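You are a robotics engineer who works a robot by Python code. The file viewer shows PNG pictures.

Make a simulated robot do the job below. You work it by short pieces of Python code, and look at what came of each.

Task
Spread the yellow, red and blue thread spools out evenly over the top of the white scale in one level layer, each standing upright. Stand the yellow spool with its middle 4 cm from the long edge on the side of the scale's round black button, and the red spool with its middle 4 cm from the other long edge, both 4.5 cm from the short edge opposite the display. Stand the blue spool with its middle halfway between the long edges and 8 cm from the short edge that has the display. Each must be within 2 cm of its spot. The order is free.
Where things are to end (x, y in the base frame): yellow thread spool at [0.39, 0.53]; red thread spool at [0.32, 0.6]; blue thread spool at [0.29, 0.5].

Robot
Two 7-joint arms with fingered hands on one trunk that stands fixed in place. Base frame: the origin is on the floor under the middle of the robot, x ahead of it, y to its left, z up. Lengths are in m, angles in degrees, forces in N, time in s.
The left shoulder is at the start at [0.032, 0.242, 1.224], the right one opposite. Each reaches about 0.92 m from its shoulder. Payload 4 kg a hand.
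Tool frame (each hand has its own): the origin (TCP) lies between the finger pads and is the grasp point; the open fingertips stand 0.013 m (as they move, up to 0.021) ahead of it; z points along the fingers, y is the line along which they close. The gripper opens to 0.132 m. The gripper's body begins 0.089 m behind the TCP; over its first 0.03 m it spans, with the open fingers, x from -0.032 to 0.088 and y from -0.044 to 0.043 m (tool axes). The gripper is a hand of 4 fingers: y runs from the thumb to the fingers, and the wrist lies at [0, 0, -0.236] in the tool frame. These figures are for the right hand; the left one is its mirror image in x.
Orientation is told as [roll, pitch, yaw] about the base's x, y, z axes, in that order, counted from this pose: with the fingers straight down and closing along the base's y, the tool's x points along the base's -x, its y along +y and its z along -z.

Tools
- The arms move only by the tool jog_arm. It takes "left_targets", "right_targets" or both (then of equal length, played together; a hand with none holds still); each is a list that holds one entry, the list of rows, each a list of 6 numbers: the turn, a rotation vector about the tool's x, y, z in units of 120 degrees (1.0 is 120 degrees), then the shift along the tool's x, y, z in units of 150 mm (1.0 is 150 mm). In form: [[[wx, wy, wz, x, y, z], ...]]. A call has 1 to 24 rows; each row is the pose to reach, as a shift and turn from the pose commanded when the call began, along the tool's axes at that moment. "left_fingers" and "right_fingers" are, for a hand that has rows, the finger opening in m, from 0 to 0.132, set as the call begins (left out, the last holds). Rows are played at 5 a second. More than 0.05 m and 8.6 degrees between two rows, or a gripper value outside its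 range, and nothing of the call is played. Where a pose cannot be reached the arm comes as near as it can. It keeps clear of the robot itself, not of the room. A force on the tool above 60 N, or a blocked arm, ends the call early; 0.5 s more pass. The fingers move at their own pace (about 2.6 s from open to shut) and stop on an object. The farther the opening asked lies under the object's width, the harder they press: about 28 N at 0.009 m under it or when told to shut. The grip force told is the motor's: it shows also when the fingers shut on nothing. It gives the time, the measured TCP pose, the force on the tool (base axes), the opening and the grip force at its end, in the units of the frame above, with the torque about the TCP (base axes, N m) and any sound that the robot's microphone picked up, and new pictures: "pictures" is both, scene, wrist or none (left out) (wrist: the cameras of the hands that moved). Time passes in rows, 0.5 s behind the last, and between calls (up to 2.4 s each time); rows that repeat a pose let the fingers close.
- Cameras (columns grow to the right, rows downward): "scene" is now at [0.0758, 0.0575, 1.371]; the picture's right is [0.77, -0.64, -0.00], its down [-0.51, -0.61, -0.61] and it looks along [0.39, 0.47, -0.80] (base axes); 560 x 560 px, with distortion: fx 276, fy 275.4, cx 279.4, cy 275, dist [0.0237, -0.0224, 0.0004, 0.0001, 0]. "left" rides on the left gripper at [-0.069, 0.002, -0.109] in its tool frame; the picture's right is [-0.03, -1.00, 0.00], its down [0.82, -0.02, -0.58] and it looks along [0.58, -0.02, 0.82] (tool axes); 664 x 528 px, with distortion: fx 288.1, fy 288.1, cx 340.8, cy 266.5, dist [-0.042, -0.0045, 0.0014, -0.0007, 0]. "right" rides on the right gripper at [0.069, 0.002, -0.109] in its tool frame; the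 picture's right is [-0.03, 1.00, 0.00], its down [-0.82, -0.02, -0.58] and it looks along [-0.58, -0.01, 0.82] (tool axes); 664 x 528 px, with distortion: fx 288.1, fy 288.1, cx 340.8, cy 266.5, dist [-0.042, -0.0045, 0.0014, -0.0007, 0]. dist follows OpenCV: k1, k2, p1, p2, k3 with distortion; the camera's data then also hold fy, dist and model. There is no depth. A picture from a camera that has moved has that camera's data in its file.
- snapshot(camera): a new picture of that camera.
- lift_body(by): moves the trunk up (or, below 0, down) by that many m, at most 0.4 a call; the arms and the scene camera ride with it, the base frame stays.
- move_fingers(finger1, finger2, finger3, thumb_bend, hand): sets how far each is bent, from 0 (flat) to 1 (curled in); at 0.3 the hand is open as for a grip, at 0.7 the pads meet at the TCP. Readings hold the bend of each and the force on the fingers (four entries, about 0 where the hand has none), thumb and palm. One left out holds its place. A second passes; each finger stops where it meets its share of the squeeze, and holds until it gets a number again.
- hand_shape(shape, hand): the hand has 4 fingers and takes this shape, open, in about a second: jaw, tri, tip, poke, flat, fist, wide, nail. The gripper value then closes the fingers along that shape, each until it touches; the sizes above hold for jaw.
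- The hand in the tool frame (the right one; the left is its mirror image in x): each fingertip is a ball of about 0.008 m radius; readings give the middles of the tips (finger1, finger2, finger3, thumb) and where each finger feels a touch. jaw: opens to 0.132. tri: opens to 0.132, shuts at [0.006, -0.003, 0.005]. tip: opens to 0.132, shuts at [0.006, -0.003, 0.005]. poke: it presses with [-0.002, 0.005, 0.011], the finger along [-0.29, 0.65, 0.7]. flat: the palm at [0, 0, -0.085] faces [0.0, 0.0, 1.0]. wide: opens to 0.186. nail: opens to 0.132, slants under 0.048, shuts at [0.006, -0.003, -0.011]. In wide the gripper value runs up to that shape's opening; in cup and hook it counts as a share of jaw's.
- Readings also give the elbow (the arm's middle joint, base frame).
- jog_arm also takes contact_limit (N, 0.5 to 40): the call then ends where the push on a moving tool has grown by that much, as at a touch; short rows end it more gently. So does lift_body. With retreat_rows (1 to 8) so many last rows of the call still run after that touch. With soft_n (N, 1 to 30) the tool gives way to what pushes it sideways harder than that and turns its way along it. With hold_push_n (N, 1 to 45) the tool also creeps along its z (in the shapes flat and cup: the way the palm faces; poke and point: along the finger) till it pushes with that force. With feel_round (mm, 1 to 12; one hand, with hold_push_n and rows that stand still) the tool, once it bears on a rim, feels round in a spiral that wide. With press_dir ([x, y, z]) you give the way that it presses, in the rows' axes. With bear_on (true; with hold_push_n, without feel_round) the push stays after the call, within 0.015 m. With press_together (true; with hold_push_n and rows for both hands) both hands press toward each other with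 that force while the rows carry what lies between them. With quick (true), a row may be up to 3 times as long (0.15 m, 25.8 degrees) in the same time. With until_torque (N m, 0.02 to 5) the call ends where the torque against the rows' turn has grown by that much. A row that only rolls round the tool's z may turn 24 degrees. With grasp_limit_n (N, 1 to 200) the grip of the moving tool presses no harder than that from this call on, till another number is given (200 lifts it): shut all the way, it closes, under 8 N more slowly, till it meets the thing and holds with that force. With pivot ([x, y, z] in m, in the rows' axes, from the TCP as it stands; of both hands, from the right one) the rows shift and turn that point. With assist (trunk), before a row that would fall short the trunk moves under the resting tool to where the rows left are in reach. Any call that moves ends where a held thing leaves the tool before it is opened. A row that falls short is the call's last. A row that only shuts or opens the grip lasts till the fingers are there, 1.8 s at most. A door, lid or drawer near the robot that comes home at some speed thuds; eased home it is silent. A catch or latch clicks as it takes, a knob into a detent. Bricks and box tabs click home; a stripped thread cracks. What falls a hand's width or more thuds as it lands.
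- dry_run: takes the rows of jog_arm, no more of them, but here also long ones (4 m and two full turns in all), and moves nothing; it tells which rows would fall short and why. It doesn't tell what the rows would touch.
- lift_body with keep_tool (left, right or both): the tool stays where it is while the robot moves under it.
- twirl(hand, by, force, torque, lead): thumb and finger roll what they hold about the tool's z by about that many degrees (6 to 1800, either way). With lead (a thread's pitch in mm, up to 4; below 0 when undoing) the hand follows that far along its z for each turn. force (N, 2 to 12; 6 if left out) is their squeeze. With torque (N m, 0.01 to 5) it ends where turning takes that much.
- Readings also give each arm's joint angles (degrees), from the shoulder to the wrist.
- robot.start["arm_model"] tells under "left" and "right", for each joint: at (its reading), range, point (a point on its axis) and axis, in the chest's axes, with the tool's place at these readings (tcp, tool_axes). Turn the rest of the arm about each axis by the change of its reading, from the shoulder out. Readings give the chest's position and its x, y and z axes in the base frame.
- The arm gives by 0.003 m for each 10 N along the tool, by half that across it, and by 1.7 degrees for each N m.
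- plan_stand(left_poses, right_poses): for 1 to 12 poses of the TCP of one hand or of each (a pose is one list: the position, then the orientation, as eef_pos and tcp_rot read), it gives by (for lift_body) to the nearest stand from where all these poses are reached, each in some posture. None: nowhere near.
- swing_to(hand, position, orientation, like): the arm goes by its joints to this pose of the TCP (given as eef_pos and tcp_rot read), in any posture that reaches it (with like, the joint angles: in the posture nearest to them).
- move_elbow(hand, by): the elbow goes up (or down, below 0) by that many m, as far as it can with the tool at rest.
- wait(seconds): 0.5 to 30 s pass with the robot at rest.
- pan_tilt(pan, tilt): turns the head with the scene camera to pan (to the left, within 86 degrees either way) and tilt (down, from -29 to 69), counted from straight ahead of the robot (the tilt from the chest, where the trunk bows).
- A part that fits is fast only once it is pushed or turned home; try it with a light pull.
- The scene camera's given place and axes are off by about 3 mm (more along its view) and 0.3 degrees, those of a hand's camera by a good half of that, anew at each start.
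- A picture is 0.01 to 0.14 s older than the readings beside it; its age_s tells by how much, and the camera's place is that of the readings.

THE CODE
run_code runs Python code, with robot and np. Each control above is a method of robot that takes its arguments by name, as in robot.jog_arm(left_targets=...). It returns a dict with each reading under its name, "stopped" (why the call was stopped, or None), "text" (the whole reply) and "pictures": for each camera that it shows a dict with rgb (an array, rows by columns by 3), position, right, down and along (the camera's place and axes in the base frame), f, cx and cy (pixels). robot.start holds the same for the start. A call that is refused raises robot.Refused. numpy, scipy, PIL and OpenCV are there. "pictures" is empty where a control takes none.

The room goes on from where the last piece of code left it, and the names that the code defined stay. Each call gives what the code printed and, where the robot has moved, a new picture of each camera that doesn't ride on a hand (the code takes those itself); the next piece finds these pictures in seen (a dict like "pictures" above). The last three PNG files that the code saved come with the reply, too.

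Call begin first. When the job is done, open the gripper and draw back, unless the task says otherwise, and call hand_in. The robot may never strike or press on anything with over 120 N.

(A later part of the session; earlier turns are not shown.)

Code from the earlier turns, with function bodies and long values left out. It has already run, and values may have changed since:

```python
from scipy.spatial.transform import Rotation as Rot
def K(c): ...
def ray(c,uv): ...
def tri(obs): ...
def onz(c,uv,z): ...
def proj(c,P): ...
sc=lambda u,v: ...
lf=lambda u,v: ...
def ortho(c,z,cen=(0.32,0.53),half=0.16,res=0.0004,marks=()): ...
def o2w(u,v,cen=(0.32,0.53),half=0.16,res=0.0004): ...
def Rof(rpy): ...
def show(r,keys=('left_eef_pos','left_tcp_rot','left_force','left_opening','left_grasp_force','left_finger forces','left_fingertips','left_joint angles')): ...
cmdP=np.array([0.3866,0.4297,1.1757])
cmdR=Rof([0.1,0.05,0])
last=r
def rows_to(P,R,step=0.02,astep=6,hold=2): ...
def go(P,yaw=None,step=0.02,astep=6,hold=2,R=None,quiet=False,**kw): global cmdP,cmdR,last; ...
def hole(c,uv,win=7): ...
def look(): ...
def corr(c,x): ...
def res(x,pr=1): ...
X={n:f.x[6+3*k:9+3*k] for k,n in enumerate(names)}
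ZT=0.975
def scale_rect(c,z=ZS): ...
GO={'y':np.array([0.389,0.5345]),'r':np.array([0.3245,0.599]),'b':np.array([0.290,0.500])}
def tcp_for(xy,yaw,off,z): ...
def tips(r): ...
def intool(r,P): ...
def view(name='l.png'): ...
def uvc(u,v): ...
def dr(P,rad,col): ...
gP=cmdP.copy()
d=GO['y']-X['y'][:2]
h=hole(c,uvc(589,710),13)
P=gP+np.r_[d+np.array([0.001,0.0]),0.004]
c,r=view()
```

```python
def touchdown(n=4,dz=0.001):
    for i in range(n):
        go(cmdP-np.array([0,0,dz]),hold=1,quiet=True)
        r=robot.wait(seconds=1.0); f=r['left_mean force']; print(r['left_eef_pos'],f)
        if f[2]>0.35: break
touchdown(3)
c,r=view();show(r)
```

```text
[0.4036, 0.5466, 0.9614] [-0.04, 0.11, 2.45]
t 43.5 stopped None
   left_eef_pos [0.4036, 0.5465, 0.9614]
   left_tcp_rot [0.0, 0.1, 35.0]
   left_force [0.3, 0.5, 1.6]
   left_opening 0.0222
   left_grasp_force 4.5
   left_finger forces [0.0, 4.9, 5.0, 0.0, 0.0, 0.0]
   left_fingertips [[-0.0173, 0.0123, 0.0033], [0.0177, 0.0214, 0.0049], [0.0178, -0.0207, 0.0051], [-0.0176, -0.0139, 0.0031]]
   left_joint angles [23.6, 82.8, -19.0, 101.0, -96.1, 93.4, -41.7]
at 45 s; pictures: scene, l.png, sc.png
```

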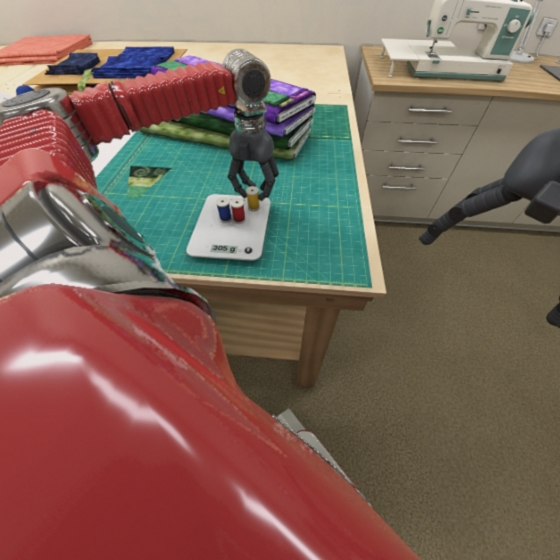

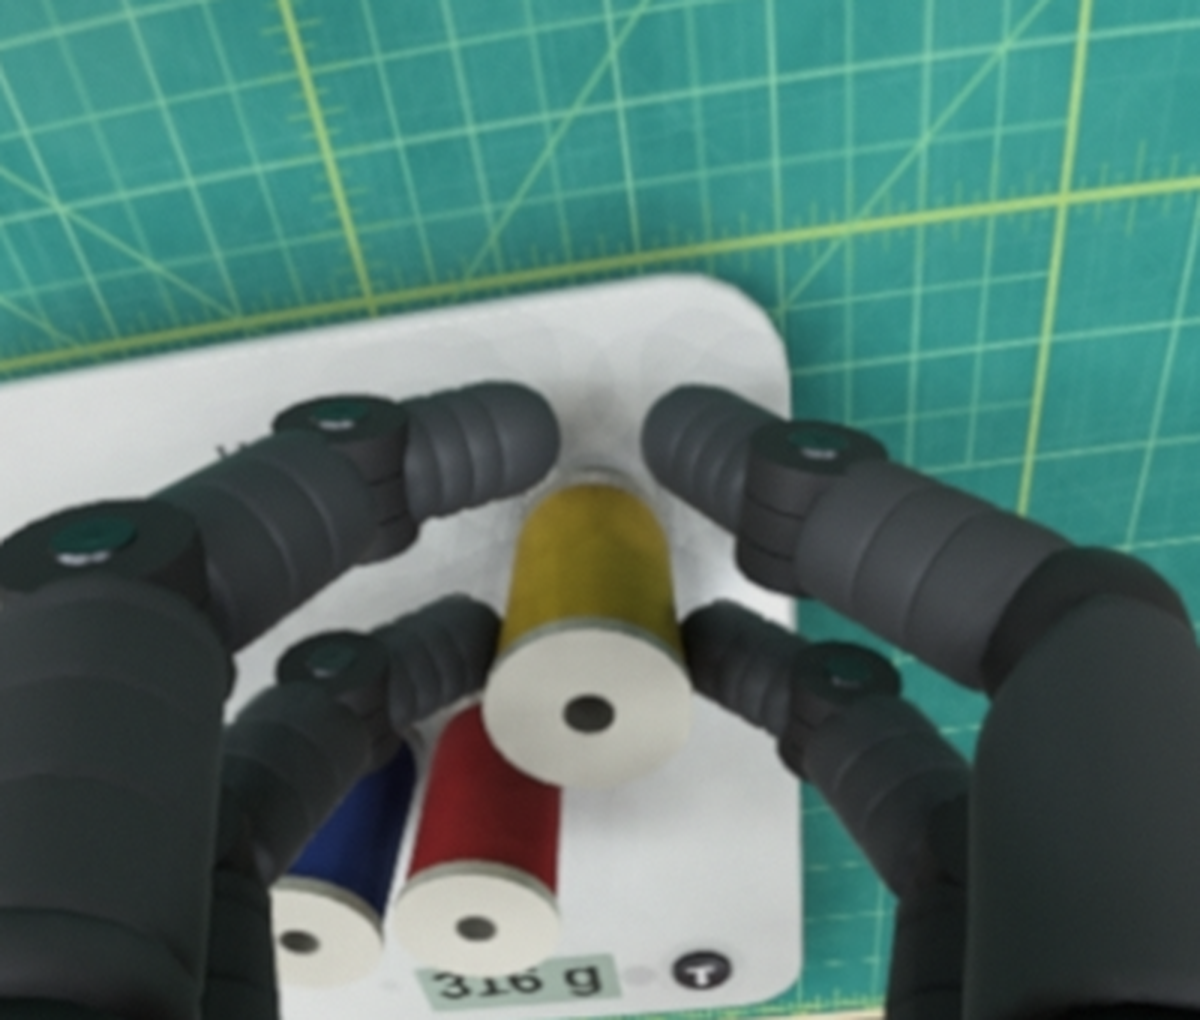

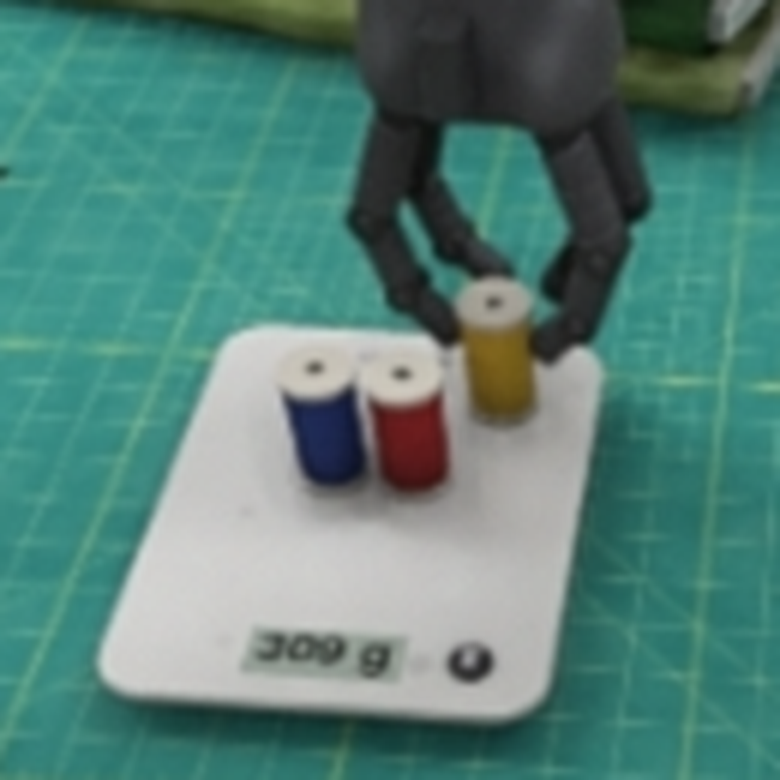

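```python
go(cmdP,hold=6,left_fingers=0.054,quiet=True)
go([cmdP[0],cmdP[1],1.01],step=0.01,hold=0,quiet=True)
yw=-45.5
P=tcp_for(X['b'],yw,-0.018,1.01); P+=Rof([0,0,yw])@np.array([0,0.002,0])
go(P,yw,quiet=True,hold=0)
P[2]=0.997;go(P,step=0.007,quiet=True)
c,r=view();show(r);print(r['left_elbow'])
for n,q in [('b',X['b']),('r',X['r']),('y',np.r_[GO['y'],ZT])]:
    h=hole(c,proj(c,q)[0],13);w=onz(c,h,ZT);print(n,np.array(h),w,intool(r,w))
```

```text
t 56.4 stopped None
   left_eef_pos [0.2991, 0.5587, 0.9995]
   left_tcp_rot [-0.1, -0.1, -45.7]
   left_force [-0.2, 0.2, 0.0]
   left_opening 0.0542
   left_grasp_force 0.0
   left_finger forces [0.0, 0.1, 0.1, 0.1, 0.0, 0.1]
   left_fingertips [[-0.0178, 0.0349, 0.0041], [0.0175, 0.0354, 0.0045], [0.018, -0.0349, 0.0047], [-0.0174, -0.0351, 0.0049]]
   left_joint angles [33.8, 113.7, -45.9, 115.8, -76.3, 70.5, -127.2]
[-0.012, 0.5758, 1.3383]
b [341.698 190.382] [0.3119 0.5439 0.975 ] [-0.0195 -0.0012  0.0245]
r [344.0507 111.4903] [0.3359 0.5192 0.975 ] [-0.0539 -0.0011  0.0246]
y [214.0628  29.0246] [0.3902 0.5339 0.975 ] [-0.0814  0.048   0.0246]
at 56 s; pictures: scene, l.png, sc.png
```

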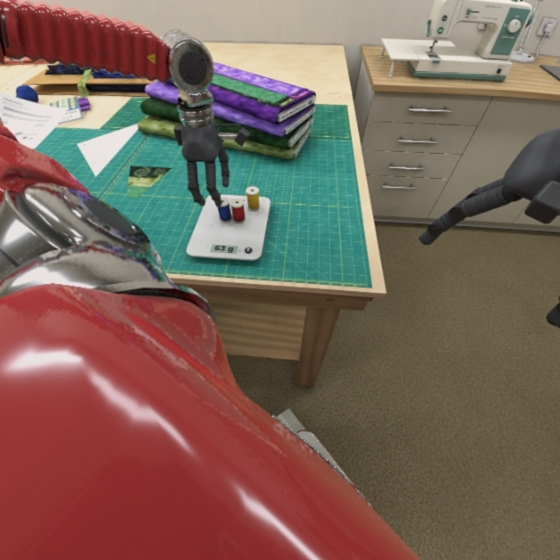

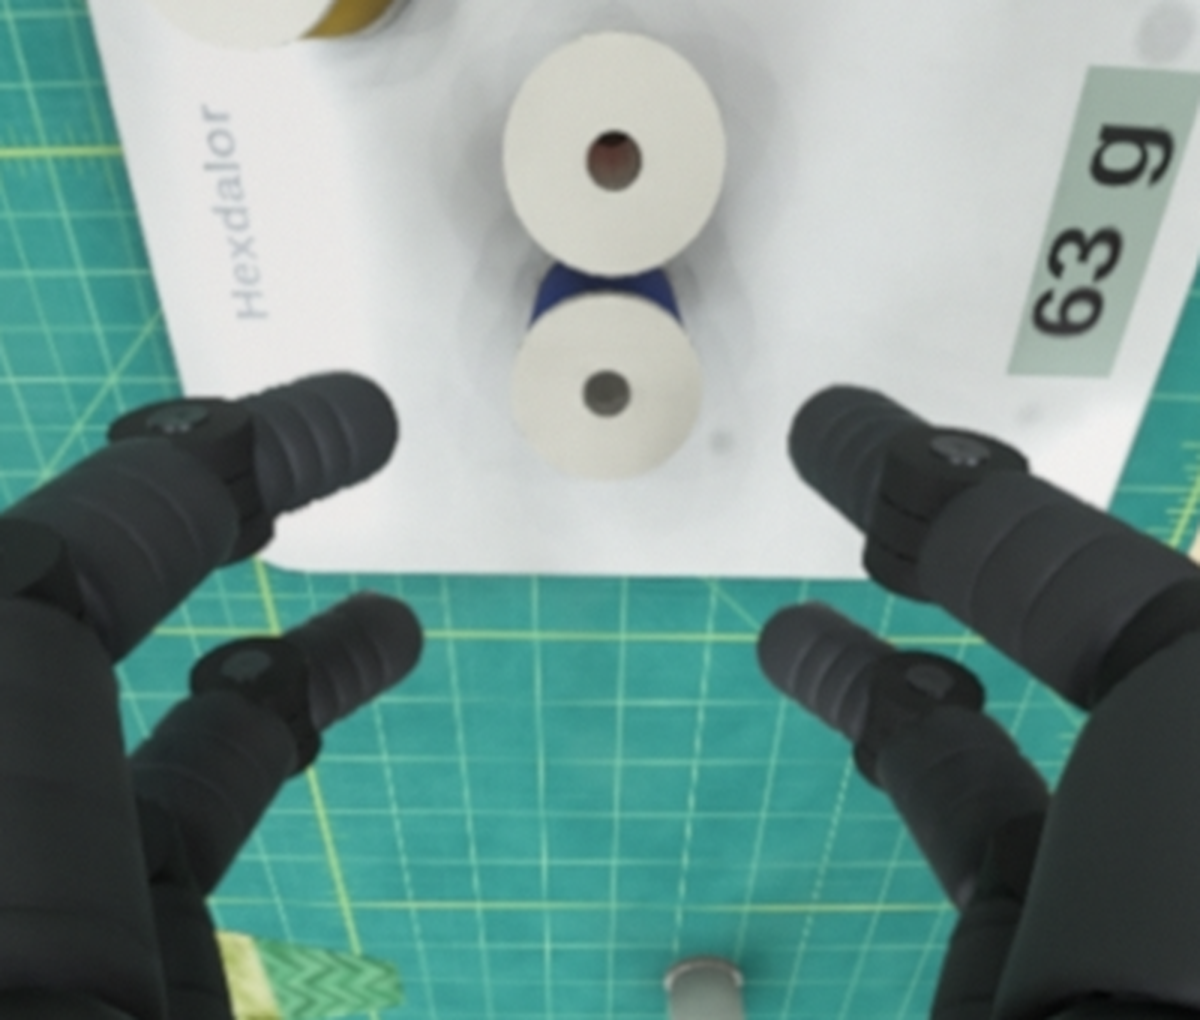

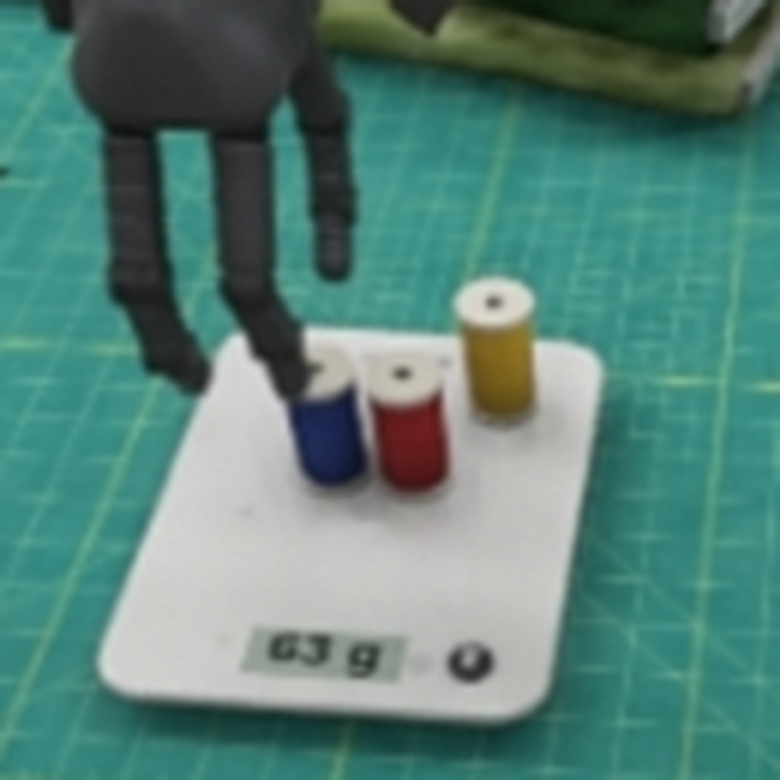

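```python
P=cmdP+cmdR@np.array([-0.0015,0.0007,0]);P[2]=0.960
go(P,step=0.005,contact_limit=4,quiet=True)
c,r=view();show(r)
h=hole(c,proj(c,X['b'])[0],16);w=onz(c,h,ZT);print(np.array(h),w,intool(r,w))
```

```text
t 59.1 stopped None
   left_eef_pos [0.3025, 0.5581, 0.9591]
   left_tcp_rot [-0.1, -0.1, -45.7]
   left_force [-1.0, -0.3, -0.7]
   left_opening 0.0542
   left_grasp_force 0.0
   left_finger forces [0.0, 0.1, 0.1, 0.0, 0.1, 0.1]
   left_fingertips [[-0.0178, 0.0349, 0.0041], [0.0175, 0.0354, 0.0045], [0.018, -0.0349, 0.0047], [-0.0174, -0.0351, 0.0049]]
   left_joint angles [31.7, 110.8, -48.7, 115.4, -80.2, 66.4, -125.6]
[345.4421 233.3256] [0.3104 0.5433 0.975 ] [-0.0161 -0.0047 -0.0159]
at 59 s; pictures: scene, l.png, sc.png
```

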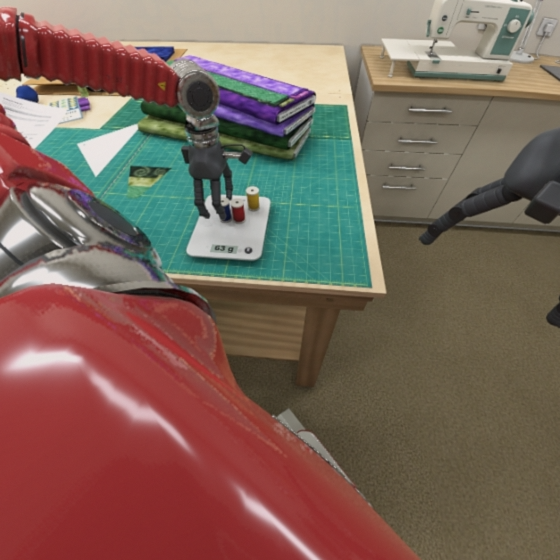

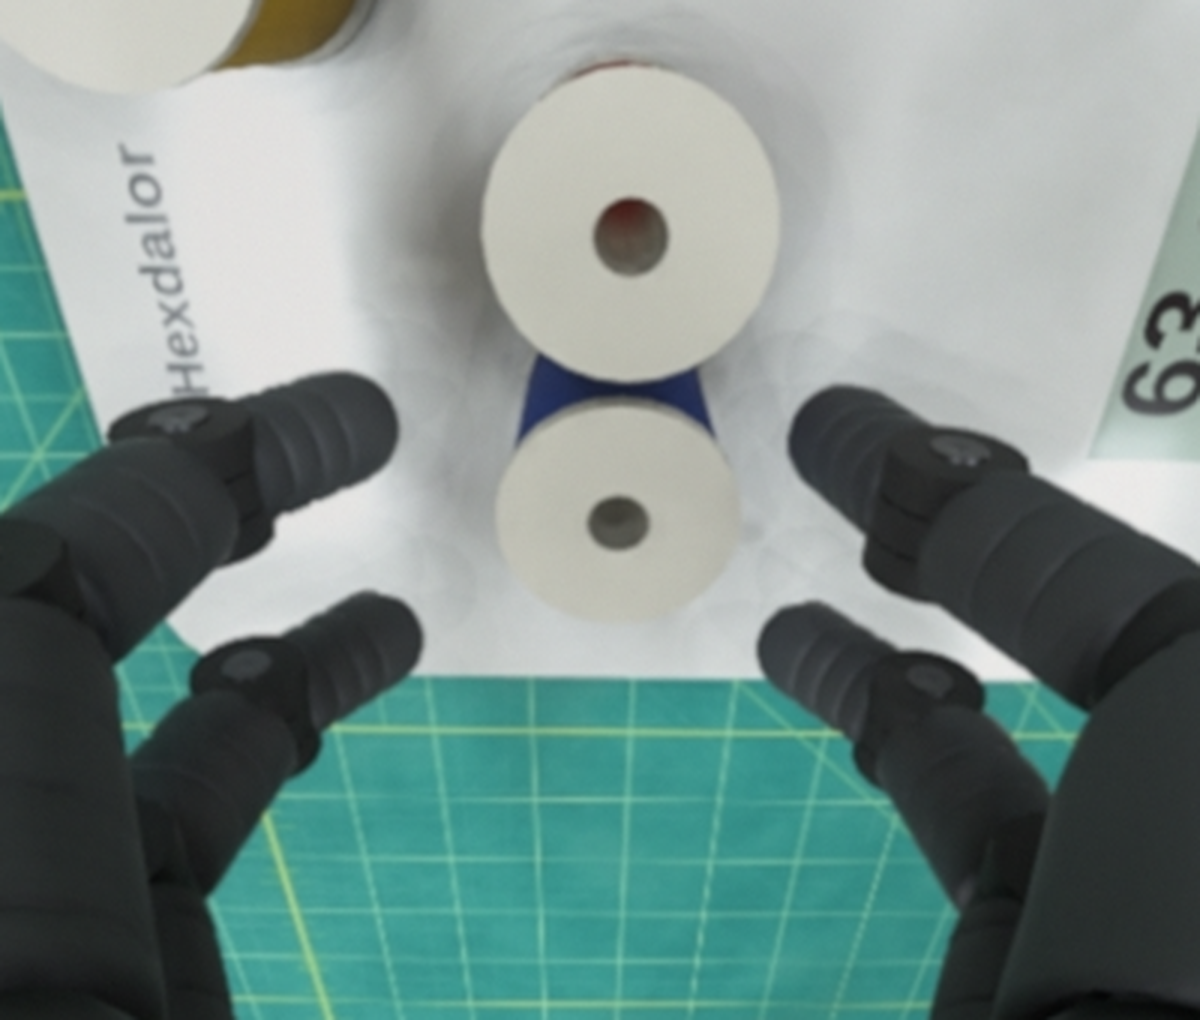

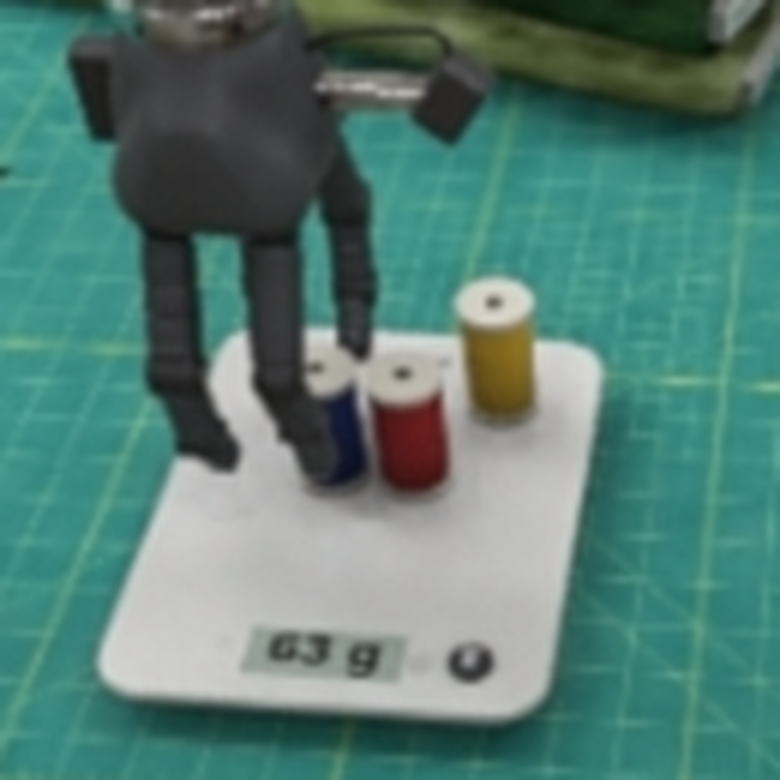

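```python
go(cmdP+cmdR@np.array([0.0008,-0.003,0]),step=0.002,left_fingers=0.042,hold=4,quiet=True)
c,r=view();show(r)
h=hole(c,proj(c,X['b'])[0],16);w=onz(c,h,ZT);print(np.array(h),w,intool(r,w))
```

```text
t 60.9 stopped None
   left_eef_pos [0.2999, 0.5559, 0.9605]
   left_tcp_rot [-0.1, -0.1, -45.7]
   left_force [-0.6, -0.2, 0.0]
   left_opening 0.0408
   left_grasp_force 0.0
   left_finger forces [0.1, 0.0, 0.0, 0.0, 0.1, 0.0]
   left_fingertips [[-0.0184, 0.0293, 0.0052], [0.0187, 0.028, 0.0051], [0.0181, -0.0284, 0.0042], [-0.0182, -0.0286, 0.0061]]
   left_joint angles [31.8, 111.4, -49.1, 116.1, -80.0, 66.0, -125.4]
[337.104  230.2022] [0.3106 0.5441 0.975 ] [-0.0159 -0.0006 -0.0145]
at 61 s; pictures: scene, l.png, sc.png
```

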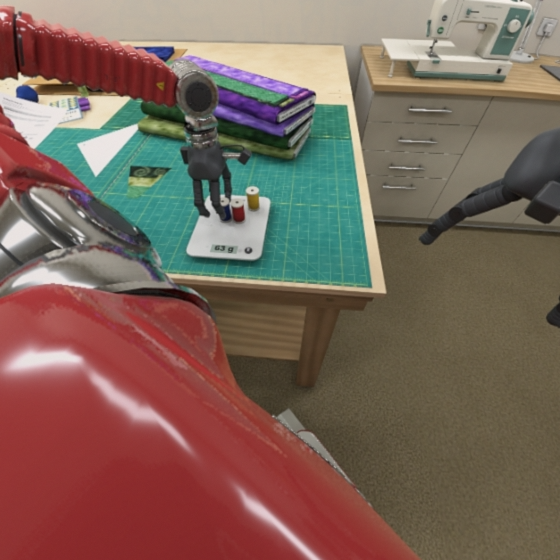

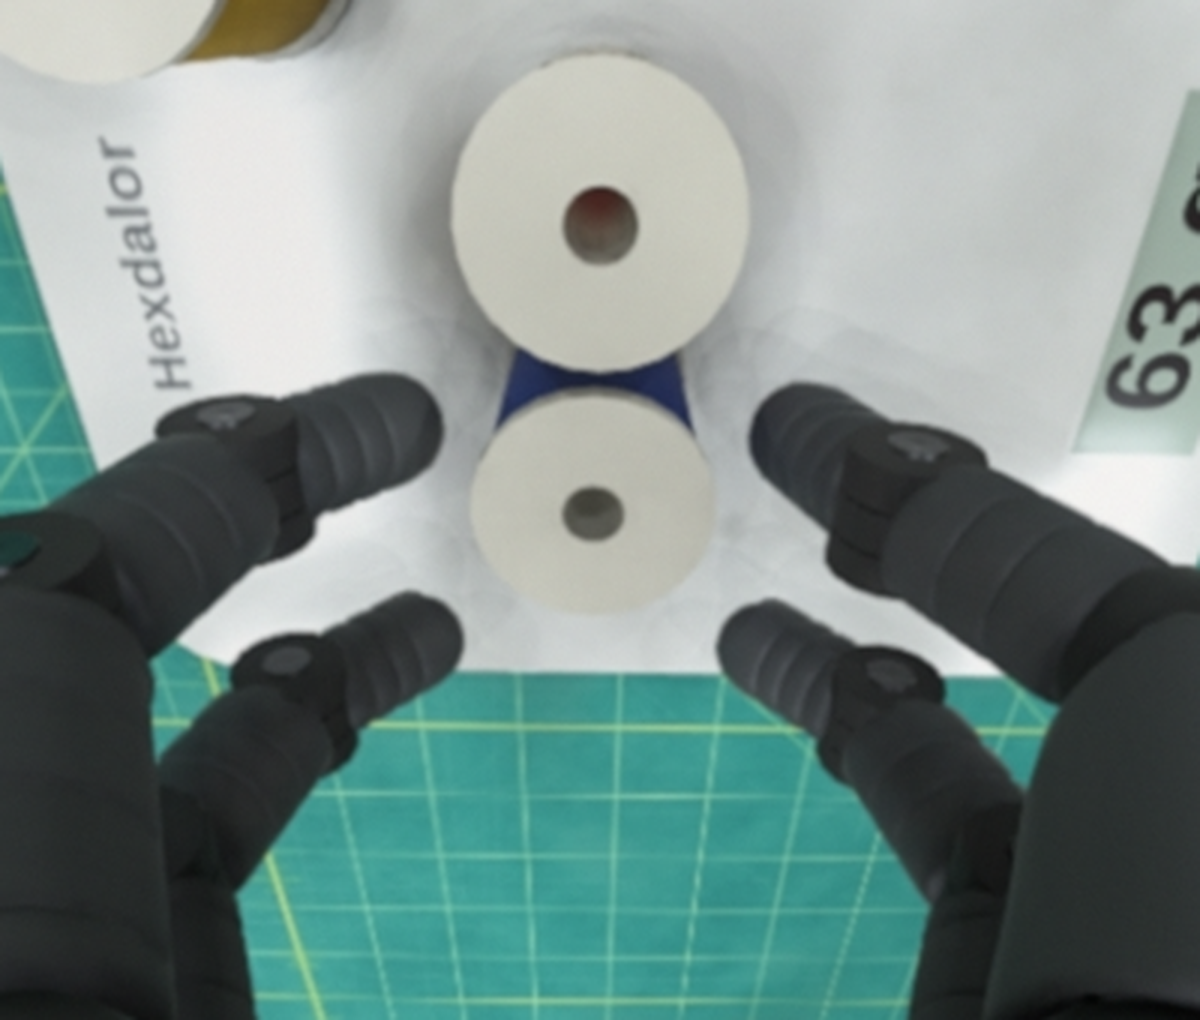

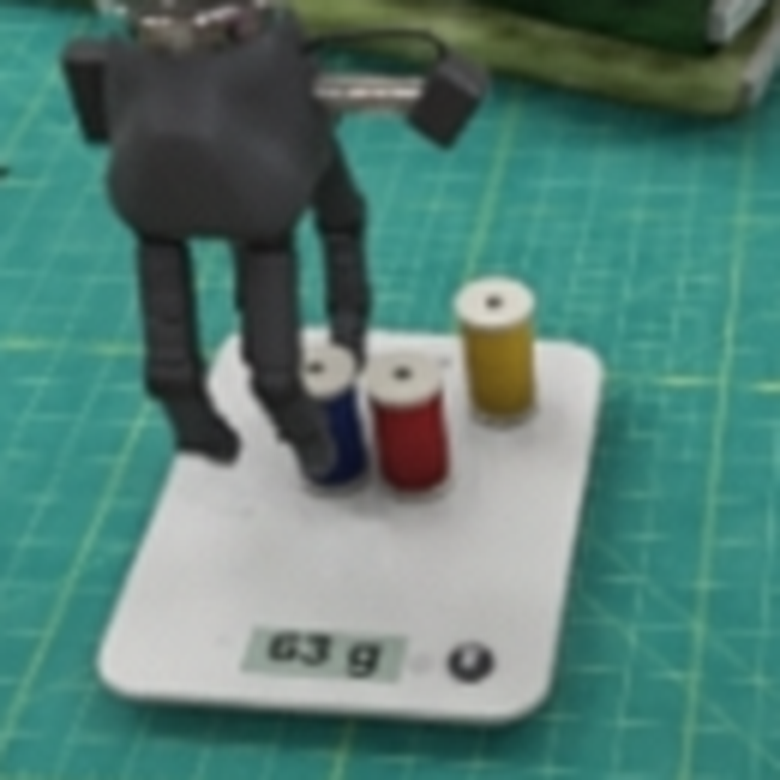

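```python
go(cmdP+cmdR@np.array([0.0012,0.0002,0]),hold=2,quiet=True)
r=go(cmdP,hold=10,left_fingers=0.020,grasp_limit_n=5);print(r.get('left_touch'))
c,r=view()
h=hole(c,proj(c,X['b'])[0],16);w=onz(c,h,ZT);print(np.array(h),w,intool(r,w))
```

```text
t 64.6 stopped None
   left_eef_pos [0.2989, 0.5565, 0.9629]
   left_tcp_rot [-0.1, -0.1, -45.7]
   left_force [0.3, 0.1, 1.1]
   left_opening 0.0246
   left_grasp_force 4.9
   left_finger forces [4.7, 0.0, 0.0, 0.0, 4.6, 0.0]
   left_fingertips [[-0.0182, 0.0214, 0.0048], [0.0178, 0.0143, 0.0023], [0.0181, -0.014, 0.0029], [-0.0187, -0.0213, 0.0051]]
   left_joint angles [31.9, 111.6, -49.3, 116.0, -79.9, 65.9, -125.7]
[[-0.0169, 0.0152, 0.0056], None, None, [-0.0175, -0.0147, 0.0054]]
[337.2349 228.0044] [0.3106 0.544  0.975 ] [-0.0172 -0.0004 -0.0121]
at 65 s; pictures: scene, l.png, sc.png
```

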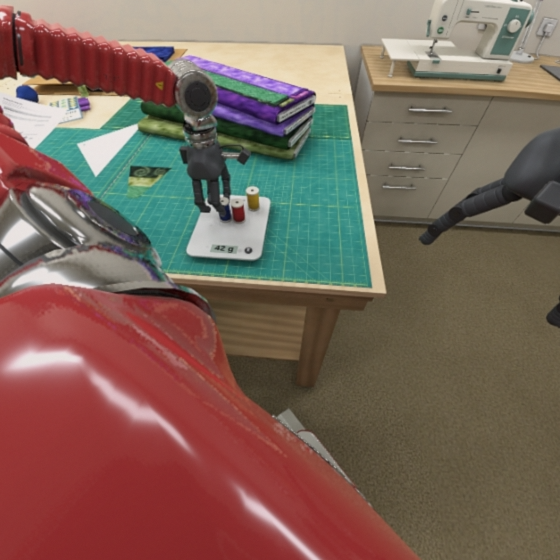

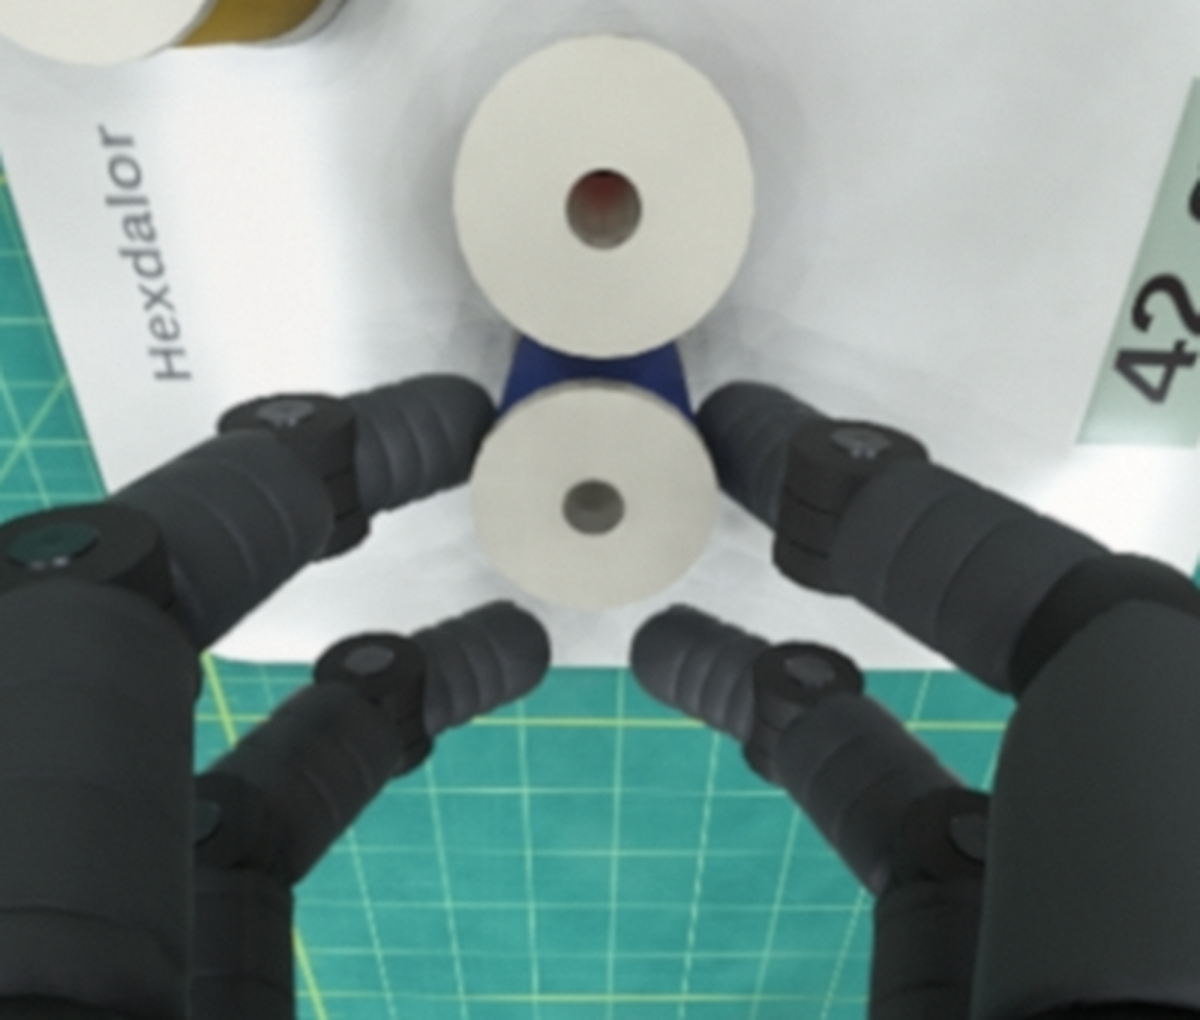

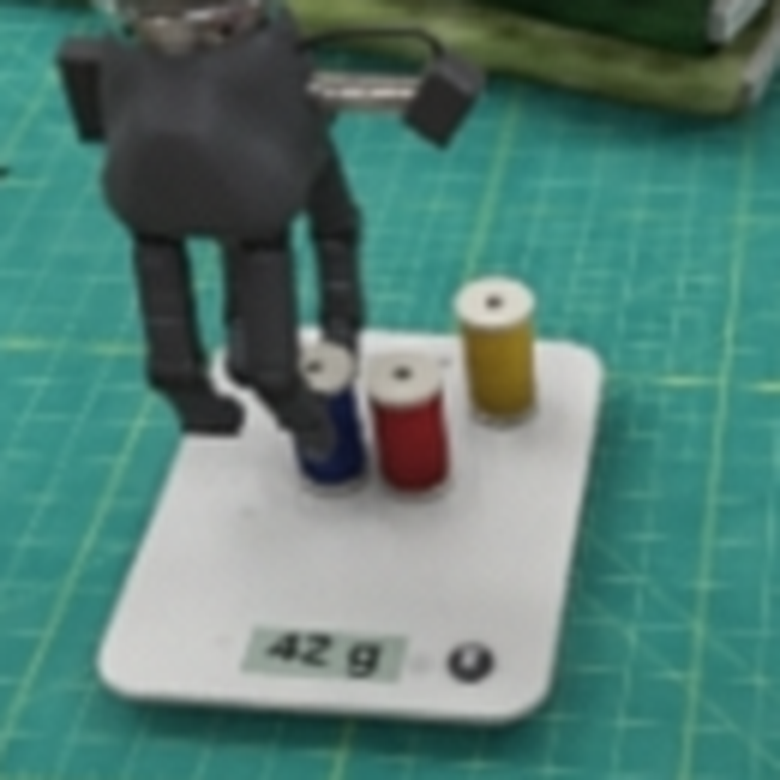

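```python
def path(poses,hold=2,**kw):
    global cmdP,cmdR,last
    rows=[]
    for P,R in poses:
        rows.append([float(x) for x in np.r_[Rot.from_matrix(cmdR.T@R).as_rotvec(degrees=True)/120,cmdR.T@(P-cmdP)/0.15]])
    rows+=[rows[-1]]*hold
    r=robot.jog_arm(left_targets=[rows],**kw)
    if r['stopped'] is None: cmdP,cmdR=poses[-1]
    else: cmdP=np.array(r['left_eef_pos']);cmdR=Rof(r['left_tcp_rot']);print(r['text'])
    return r
gz=cmdP[2]; gz_meas=r['left_eef_pos'][2]
off=cmdR.T@(np.r_[X['b'][:2],gz]-cmdP); print(off,gz,gz_meas)
go(cmdP+cmdR@np.array([0.016,0,-0.016]),step=0.004,hold=0,quiet=True)
s0=(cmdP+cmdR@off)[:2]-X['r'][:2]; s1=GO['b']-X['r'][:2]
a0,a1=[np.arctan2(s[1],s[0])%(2*np.pi) for s in (s0,s1)]; r0,r1=np.linalg.norm(s0),np.linalg.norm(s1)
print(np.degrees([a0,a1]),r0,r1)
poses=[]
for t in np.linspace(0,1,19)[1:]:
    t=t*t*(3-2*t)*0.5+0.5*t
    a=a0+(a1-a0)*t; rr=r0+(r1-r0)*t+0.004*np.sin(np.pi*t); R=Rof([0,0,-45.5+(27+45.5)*t])
    poses.append((np.r_[X['r'][:2]+rr*np.array([np.cos(a),np.sin(a)]),gz+0.016]-R@off,R))
path(poses)
c,r=view();show(r);print(r['left_elbow'])
h=hole(c,uvc(593,507),16);w=onz(c,h,ZT+r['left_eef_pos'][2]-gz_meas);print(np.array(h),w)
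```

```text
[-0.0185  0.0001  0.    ] 0.96 0.9629
[134.3264 204.7816] 0.05011287243332043 0.048907636698273915
t 71.3 stopped None
   left_eef_pos [0.2727, 0.4905, 0.9786]
   left_tcp_rot [0.0, 0.0, 27.0]
   left_force [-0.3, -0.7, 0.0]
   left_opening 0.0246
   left_grasp_force 5.0
   left_finger forces [4.7, 0.0, 0.0, 0.0, 4.7, 0.1]
   left_fingertips [[-0.0182, 0.0214, 0.0048], [0.0178, 0.0143, 0.0023], [0.0181, -0.014, 0.0029], [-0.0187, -0.0213, 0.0051]]
   left_joint angles [27.0, 118.3, -44.3, 129.8, -79.3, 61.4, -42.4]
[-0.0095, 0.5636, 1.371]
[337.9015 228.1569] [0.2875 0.4959 0.9907]
at 71 s; pictures: scene, l.png, sc.png
```

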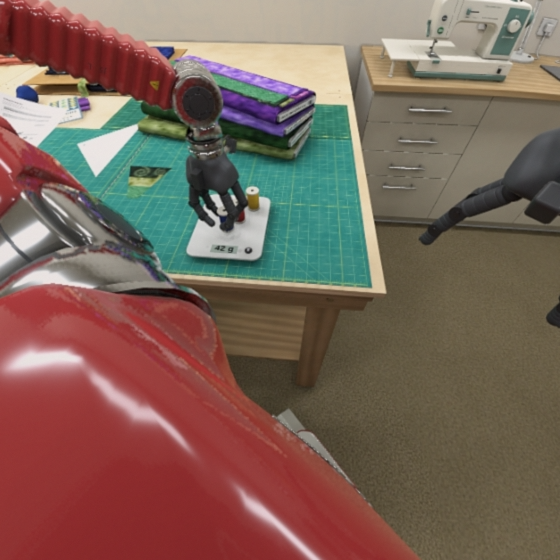

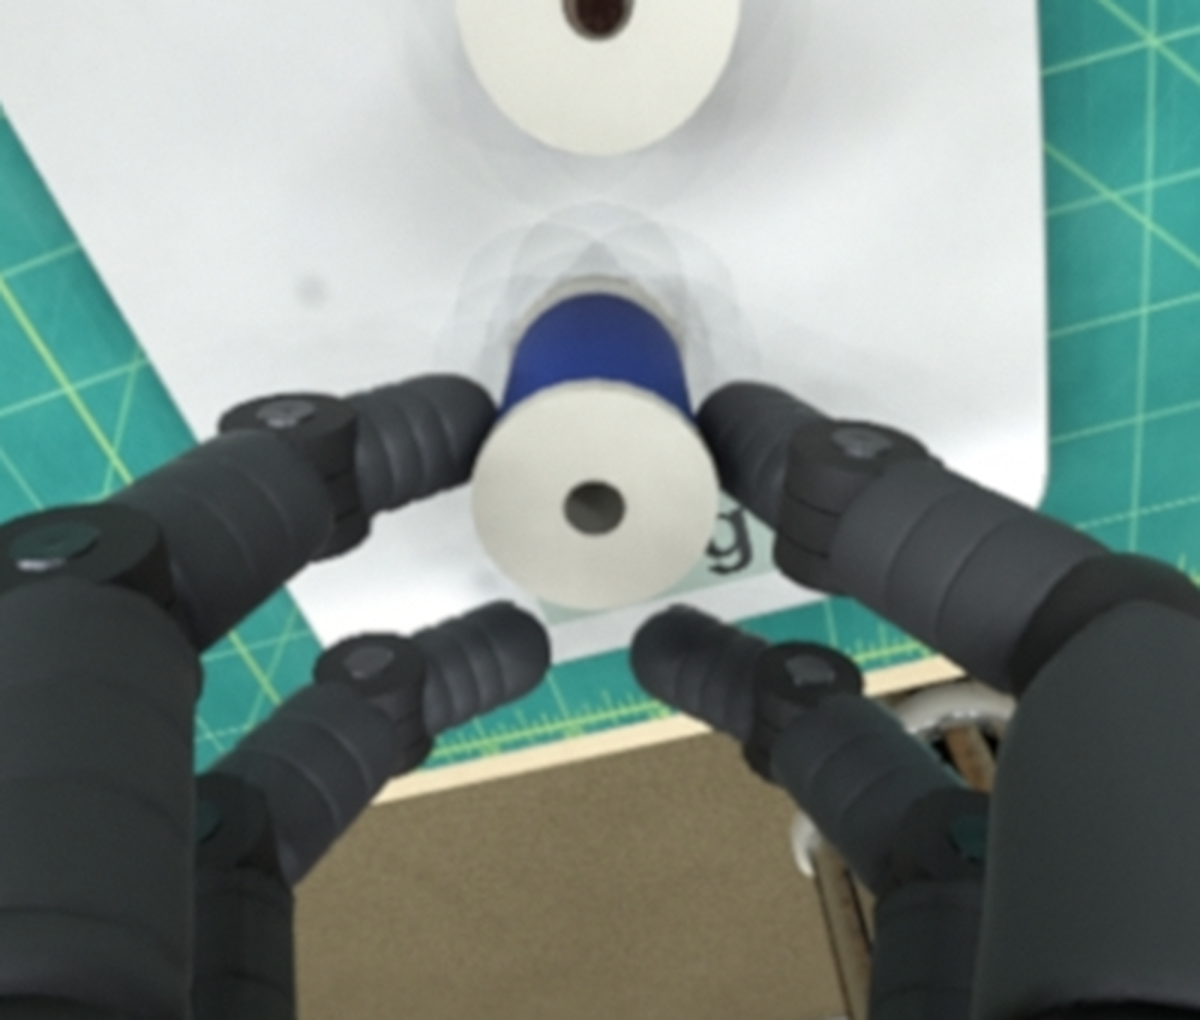

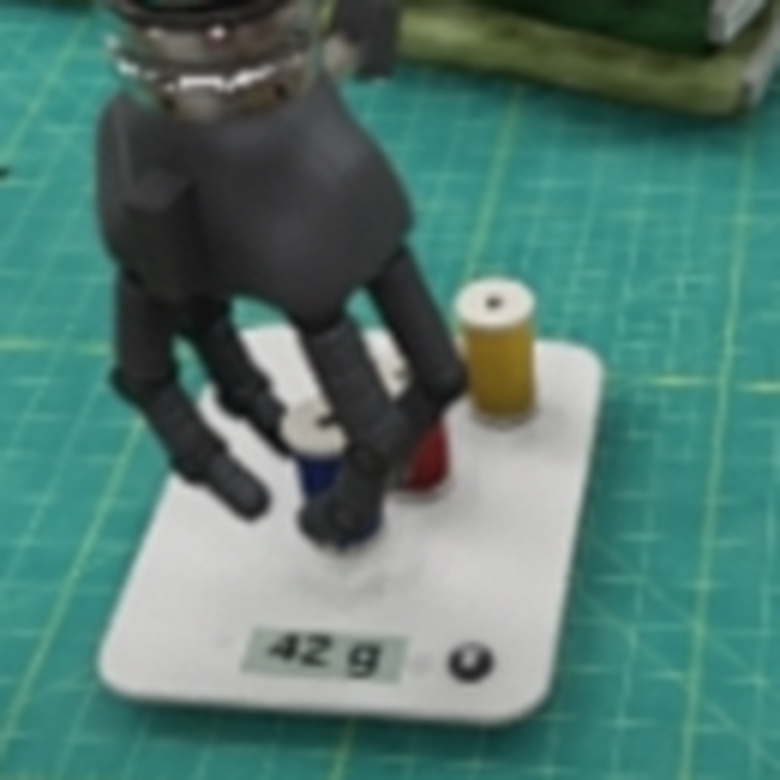

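```python
P=cmdP+np.array([0.0012,0.0022,0]);P[2]=gz+0.004
go(P,step=0.004,quiet=True,hold=1)
P[2]=gz+0.0005
r=go(P,step=0.001,contact_limit=2.5,quiet=True)
r=robot.wait(seconds=1.0);print(r['left_eef_pos'],r['left_mean force'])
if r['left_mean force'][2]<0.35: touchdown(4,0.0008)
c,r=view();show(r)
```

```text
[0.2755, 0.4932, 0.9637] [0.3, -0.28, -0.17]
[0.2746, 0.4927, 0.9611] [0.01, 0.08, -0.21]
[0.2732, 0.4932, 0.961] [0.08, -0.02, 0.63]
t 79.0 stopped None
   left_eef_pos [0.2732, 0.4932, 0.961]
   left_tcp_rot [0.1, 0.1, 27.3]
   left_force [-1.0, 0.3, 0.4]
   left_opening 0.0247
   left_grasp_force 5.4
   left_finger forces [4.9, 0.0, 0.0, 0.0, 4.9, 0.1]
   left_fingertips [[-0.0182, 0.0214, 0.0048], [0.0178, 0.0143, 0.0023], [0.0181, -0.014, 0.0029], [-0.0187, -0.0213, 0.0051]]
   left_joint angles [25.6, 116.6, -45.5, 129.1, -81.9, 59.8, -41.3]
at 79 s; pictures: scene, l.png, sc.png
```

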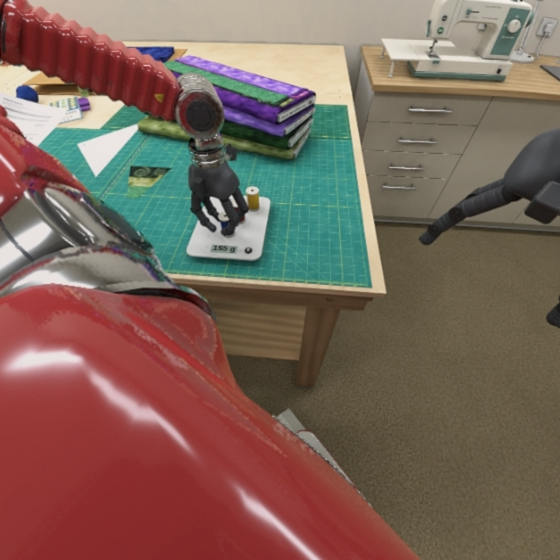

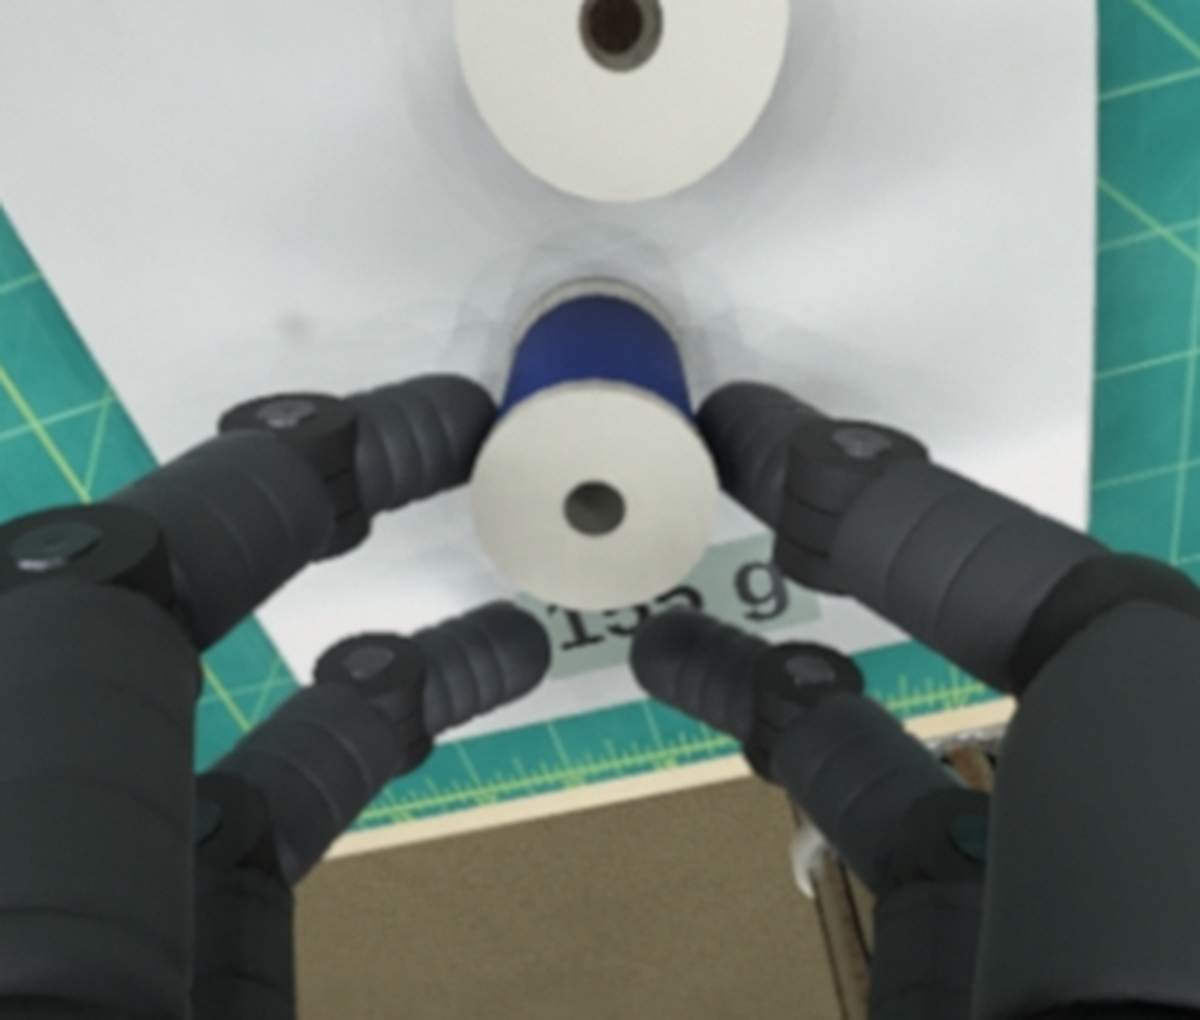

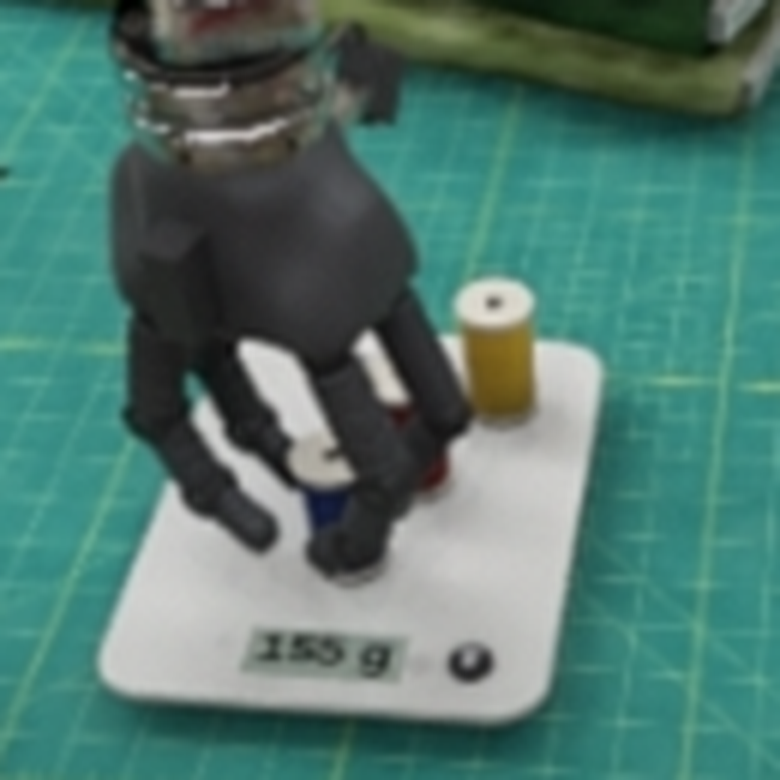

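```python
go(cmdP,hold=6,left_fingers=0.056,quiet=True)
go([cmdP[0],cmdP[1],1.01],step=0.01,hold=0,quiet=True)
yw=15
P=tcp_for(X['r'],yw,0.018,1.01); P+=Rof([0,0,yw])@np.array([0,0.001,0])
go(P,yw,step=0.012,quiet=True,hold=0)
P[2]=0.997;go(P,step=0.007,quiet=True)
c,r=view();show(r);print(r['left_elbow'])
for n,q in [('b',np.r_[GO['b'],ZT]),('r',X['r']),('y',np.r_[GO['y'],ZT])]:
    h=hole(c,proj(c,q)[0],12);w=onz(c,h,ZT);print(n,np.array(h),w,intool(r,w))
```

```text
t 86.6 stopped None
   left_eef_pos [0.3501, 0.5266, 0.9973]
   left_tcp_rot [0.1, -0.2, 15.1]
   left_force [-0.2, -0.1, 0.1]
   left_opening 0.0554
   left_grasp_force 0.0
   left_finger forces [0.1, 0.1, 0.0, 0.0, 0.0, 0.1]
   left_fingertips [[-0.0174, 0.0356, 0.0051], [0.0173, 0.0358, 0.0058], [0.0186, -0.0359, 0.0055], [-0.0179, -0.0369, 0.0057]]
   left_joint angles [19.5, 105.6, -26.6, 113.5, -79.8, 75.7, -58.6]
[0.0344, 0.5862, 1.3087]
b [350.1895 317.6024] [0.2875 0.4989 0.975 ] [ 0.0678 -0.0105  0.022 ]
r [337.5935 250.8745] [0.3342 0.5209 0.975 ] [ 0.017  -0.0014  0.0222]
y [340.6907 142.9925] [0.3882 0.535  0.975 ] [-0.0389 -0.0018  0.0224]
at 87 s; pictures: scene, l.png, sc.png
```

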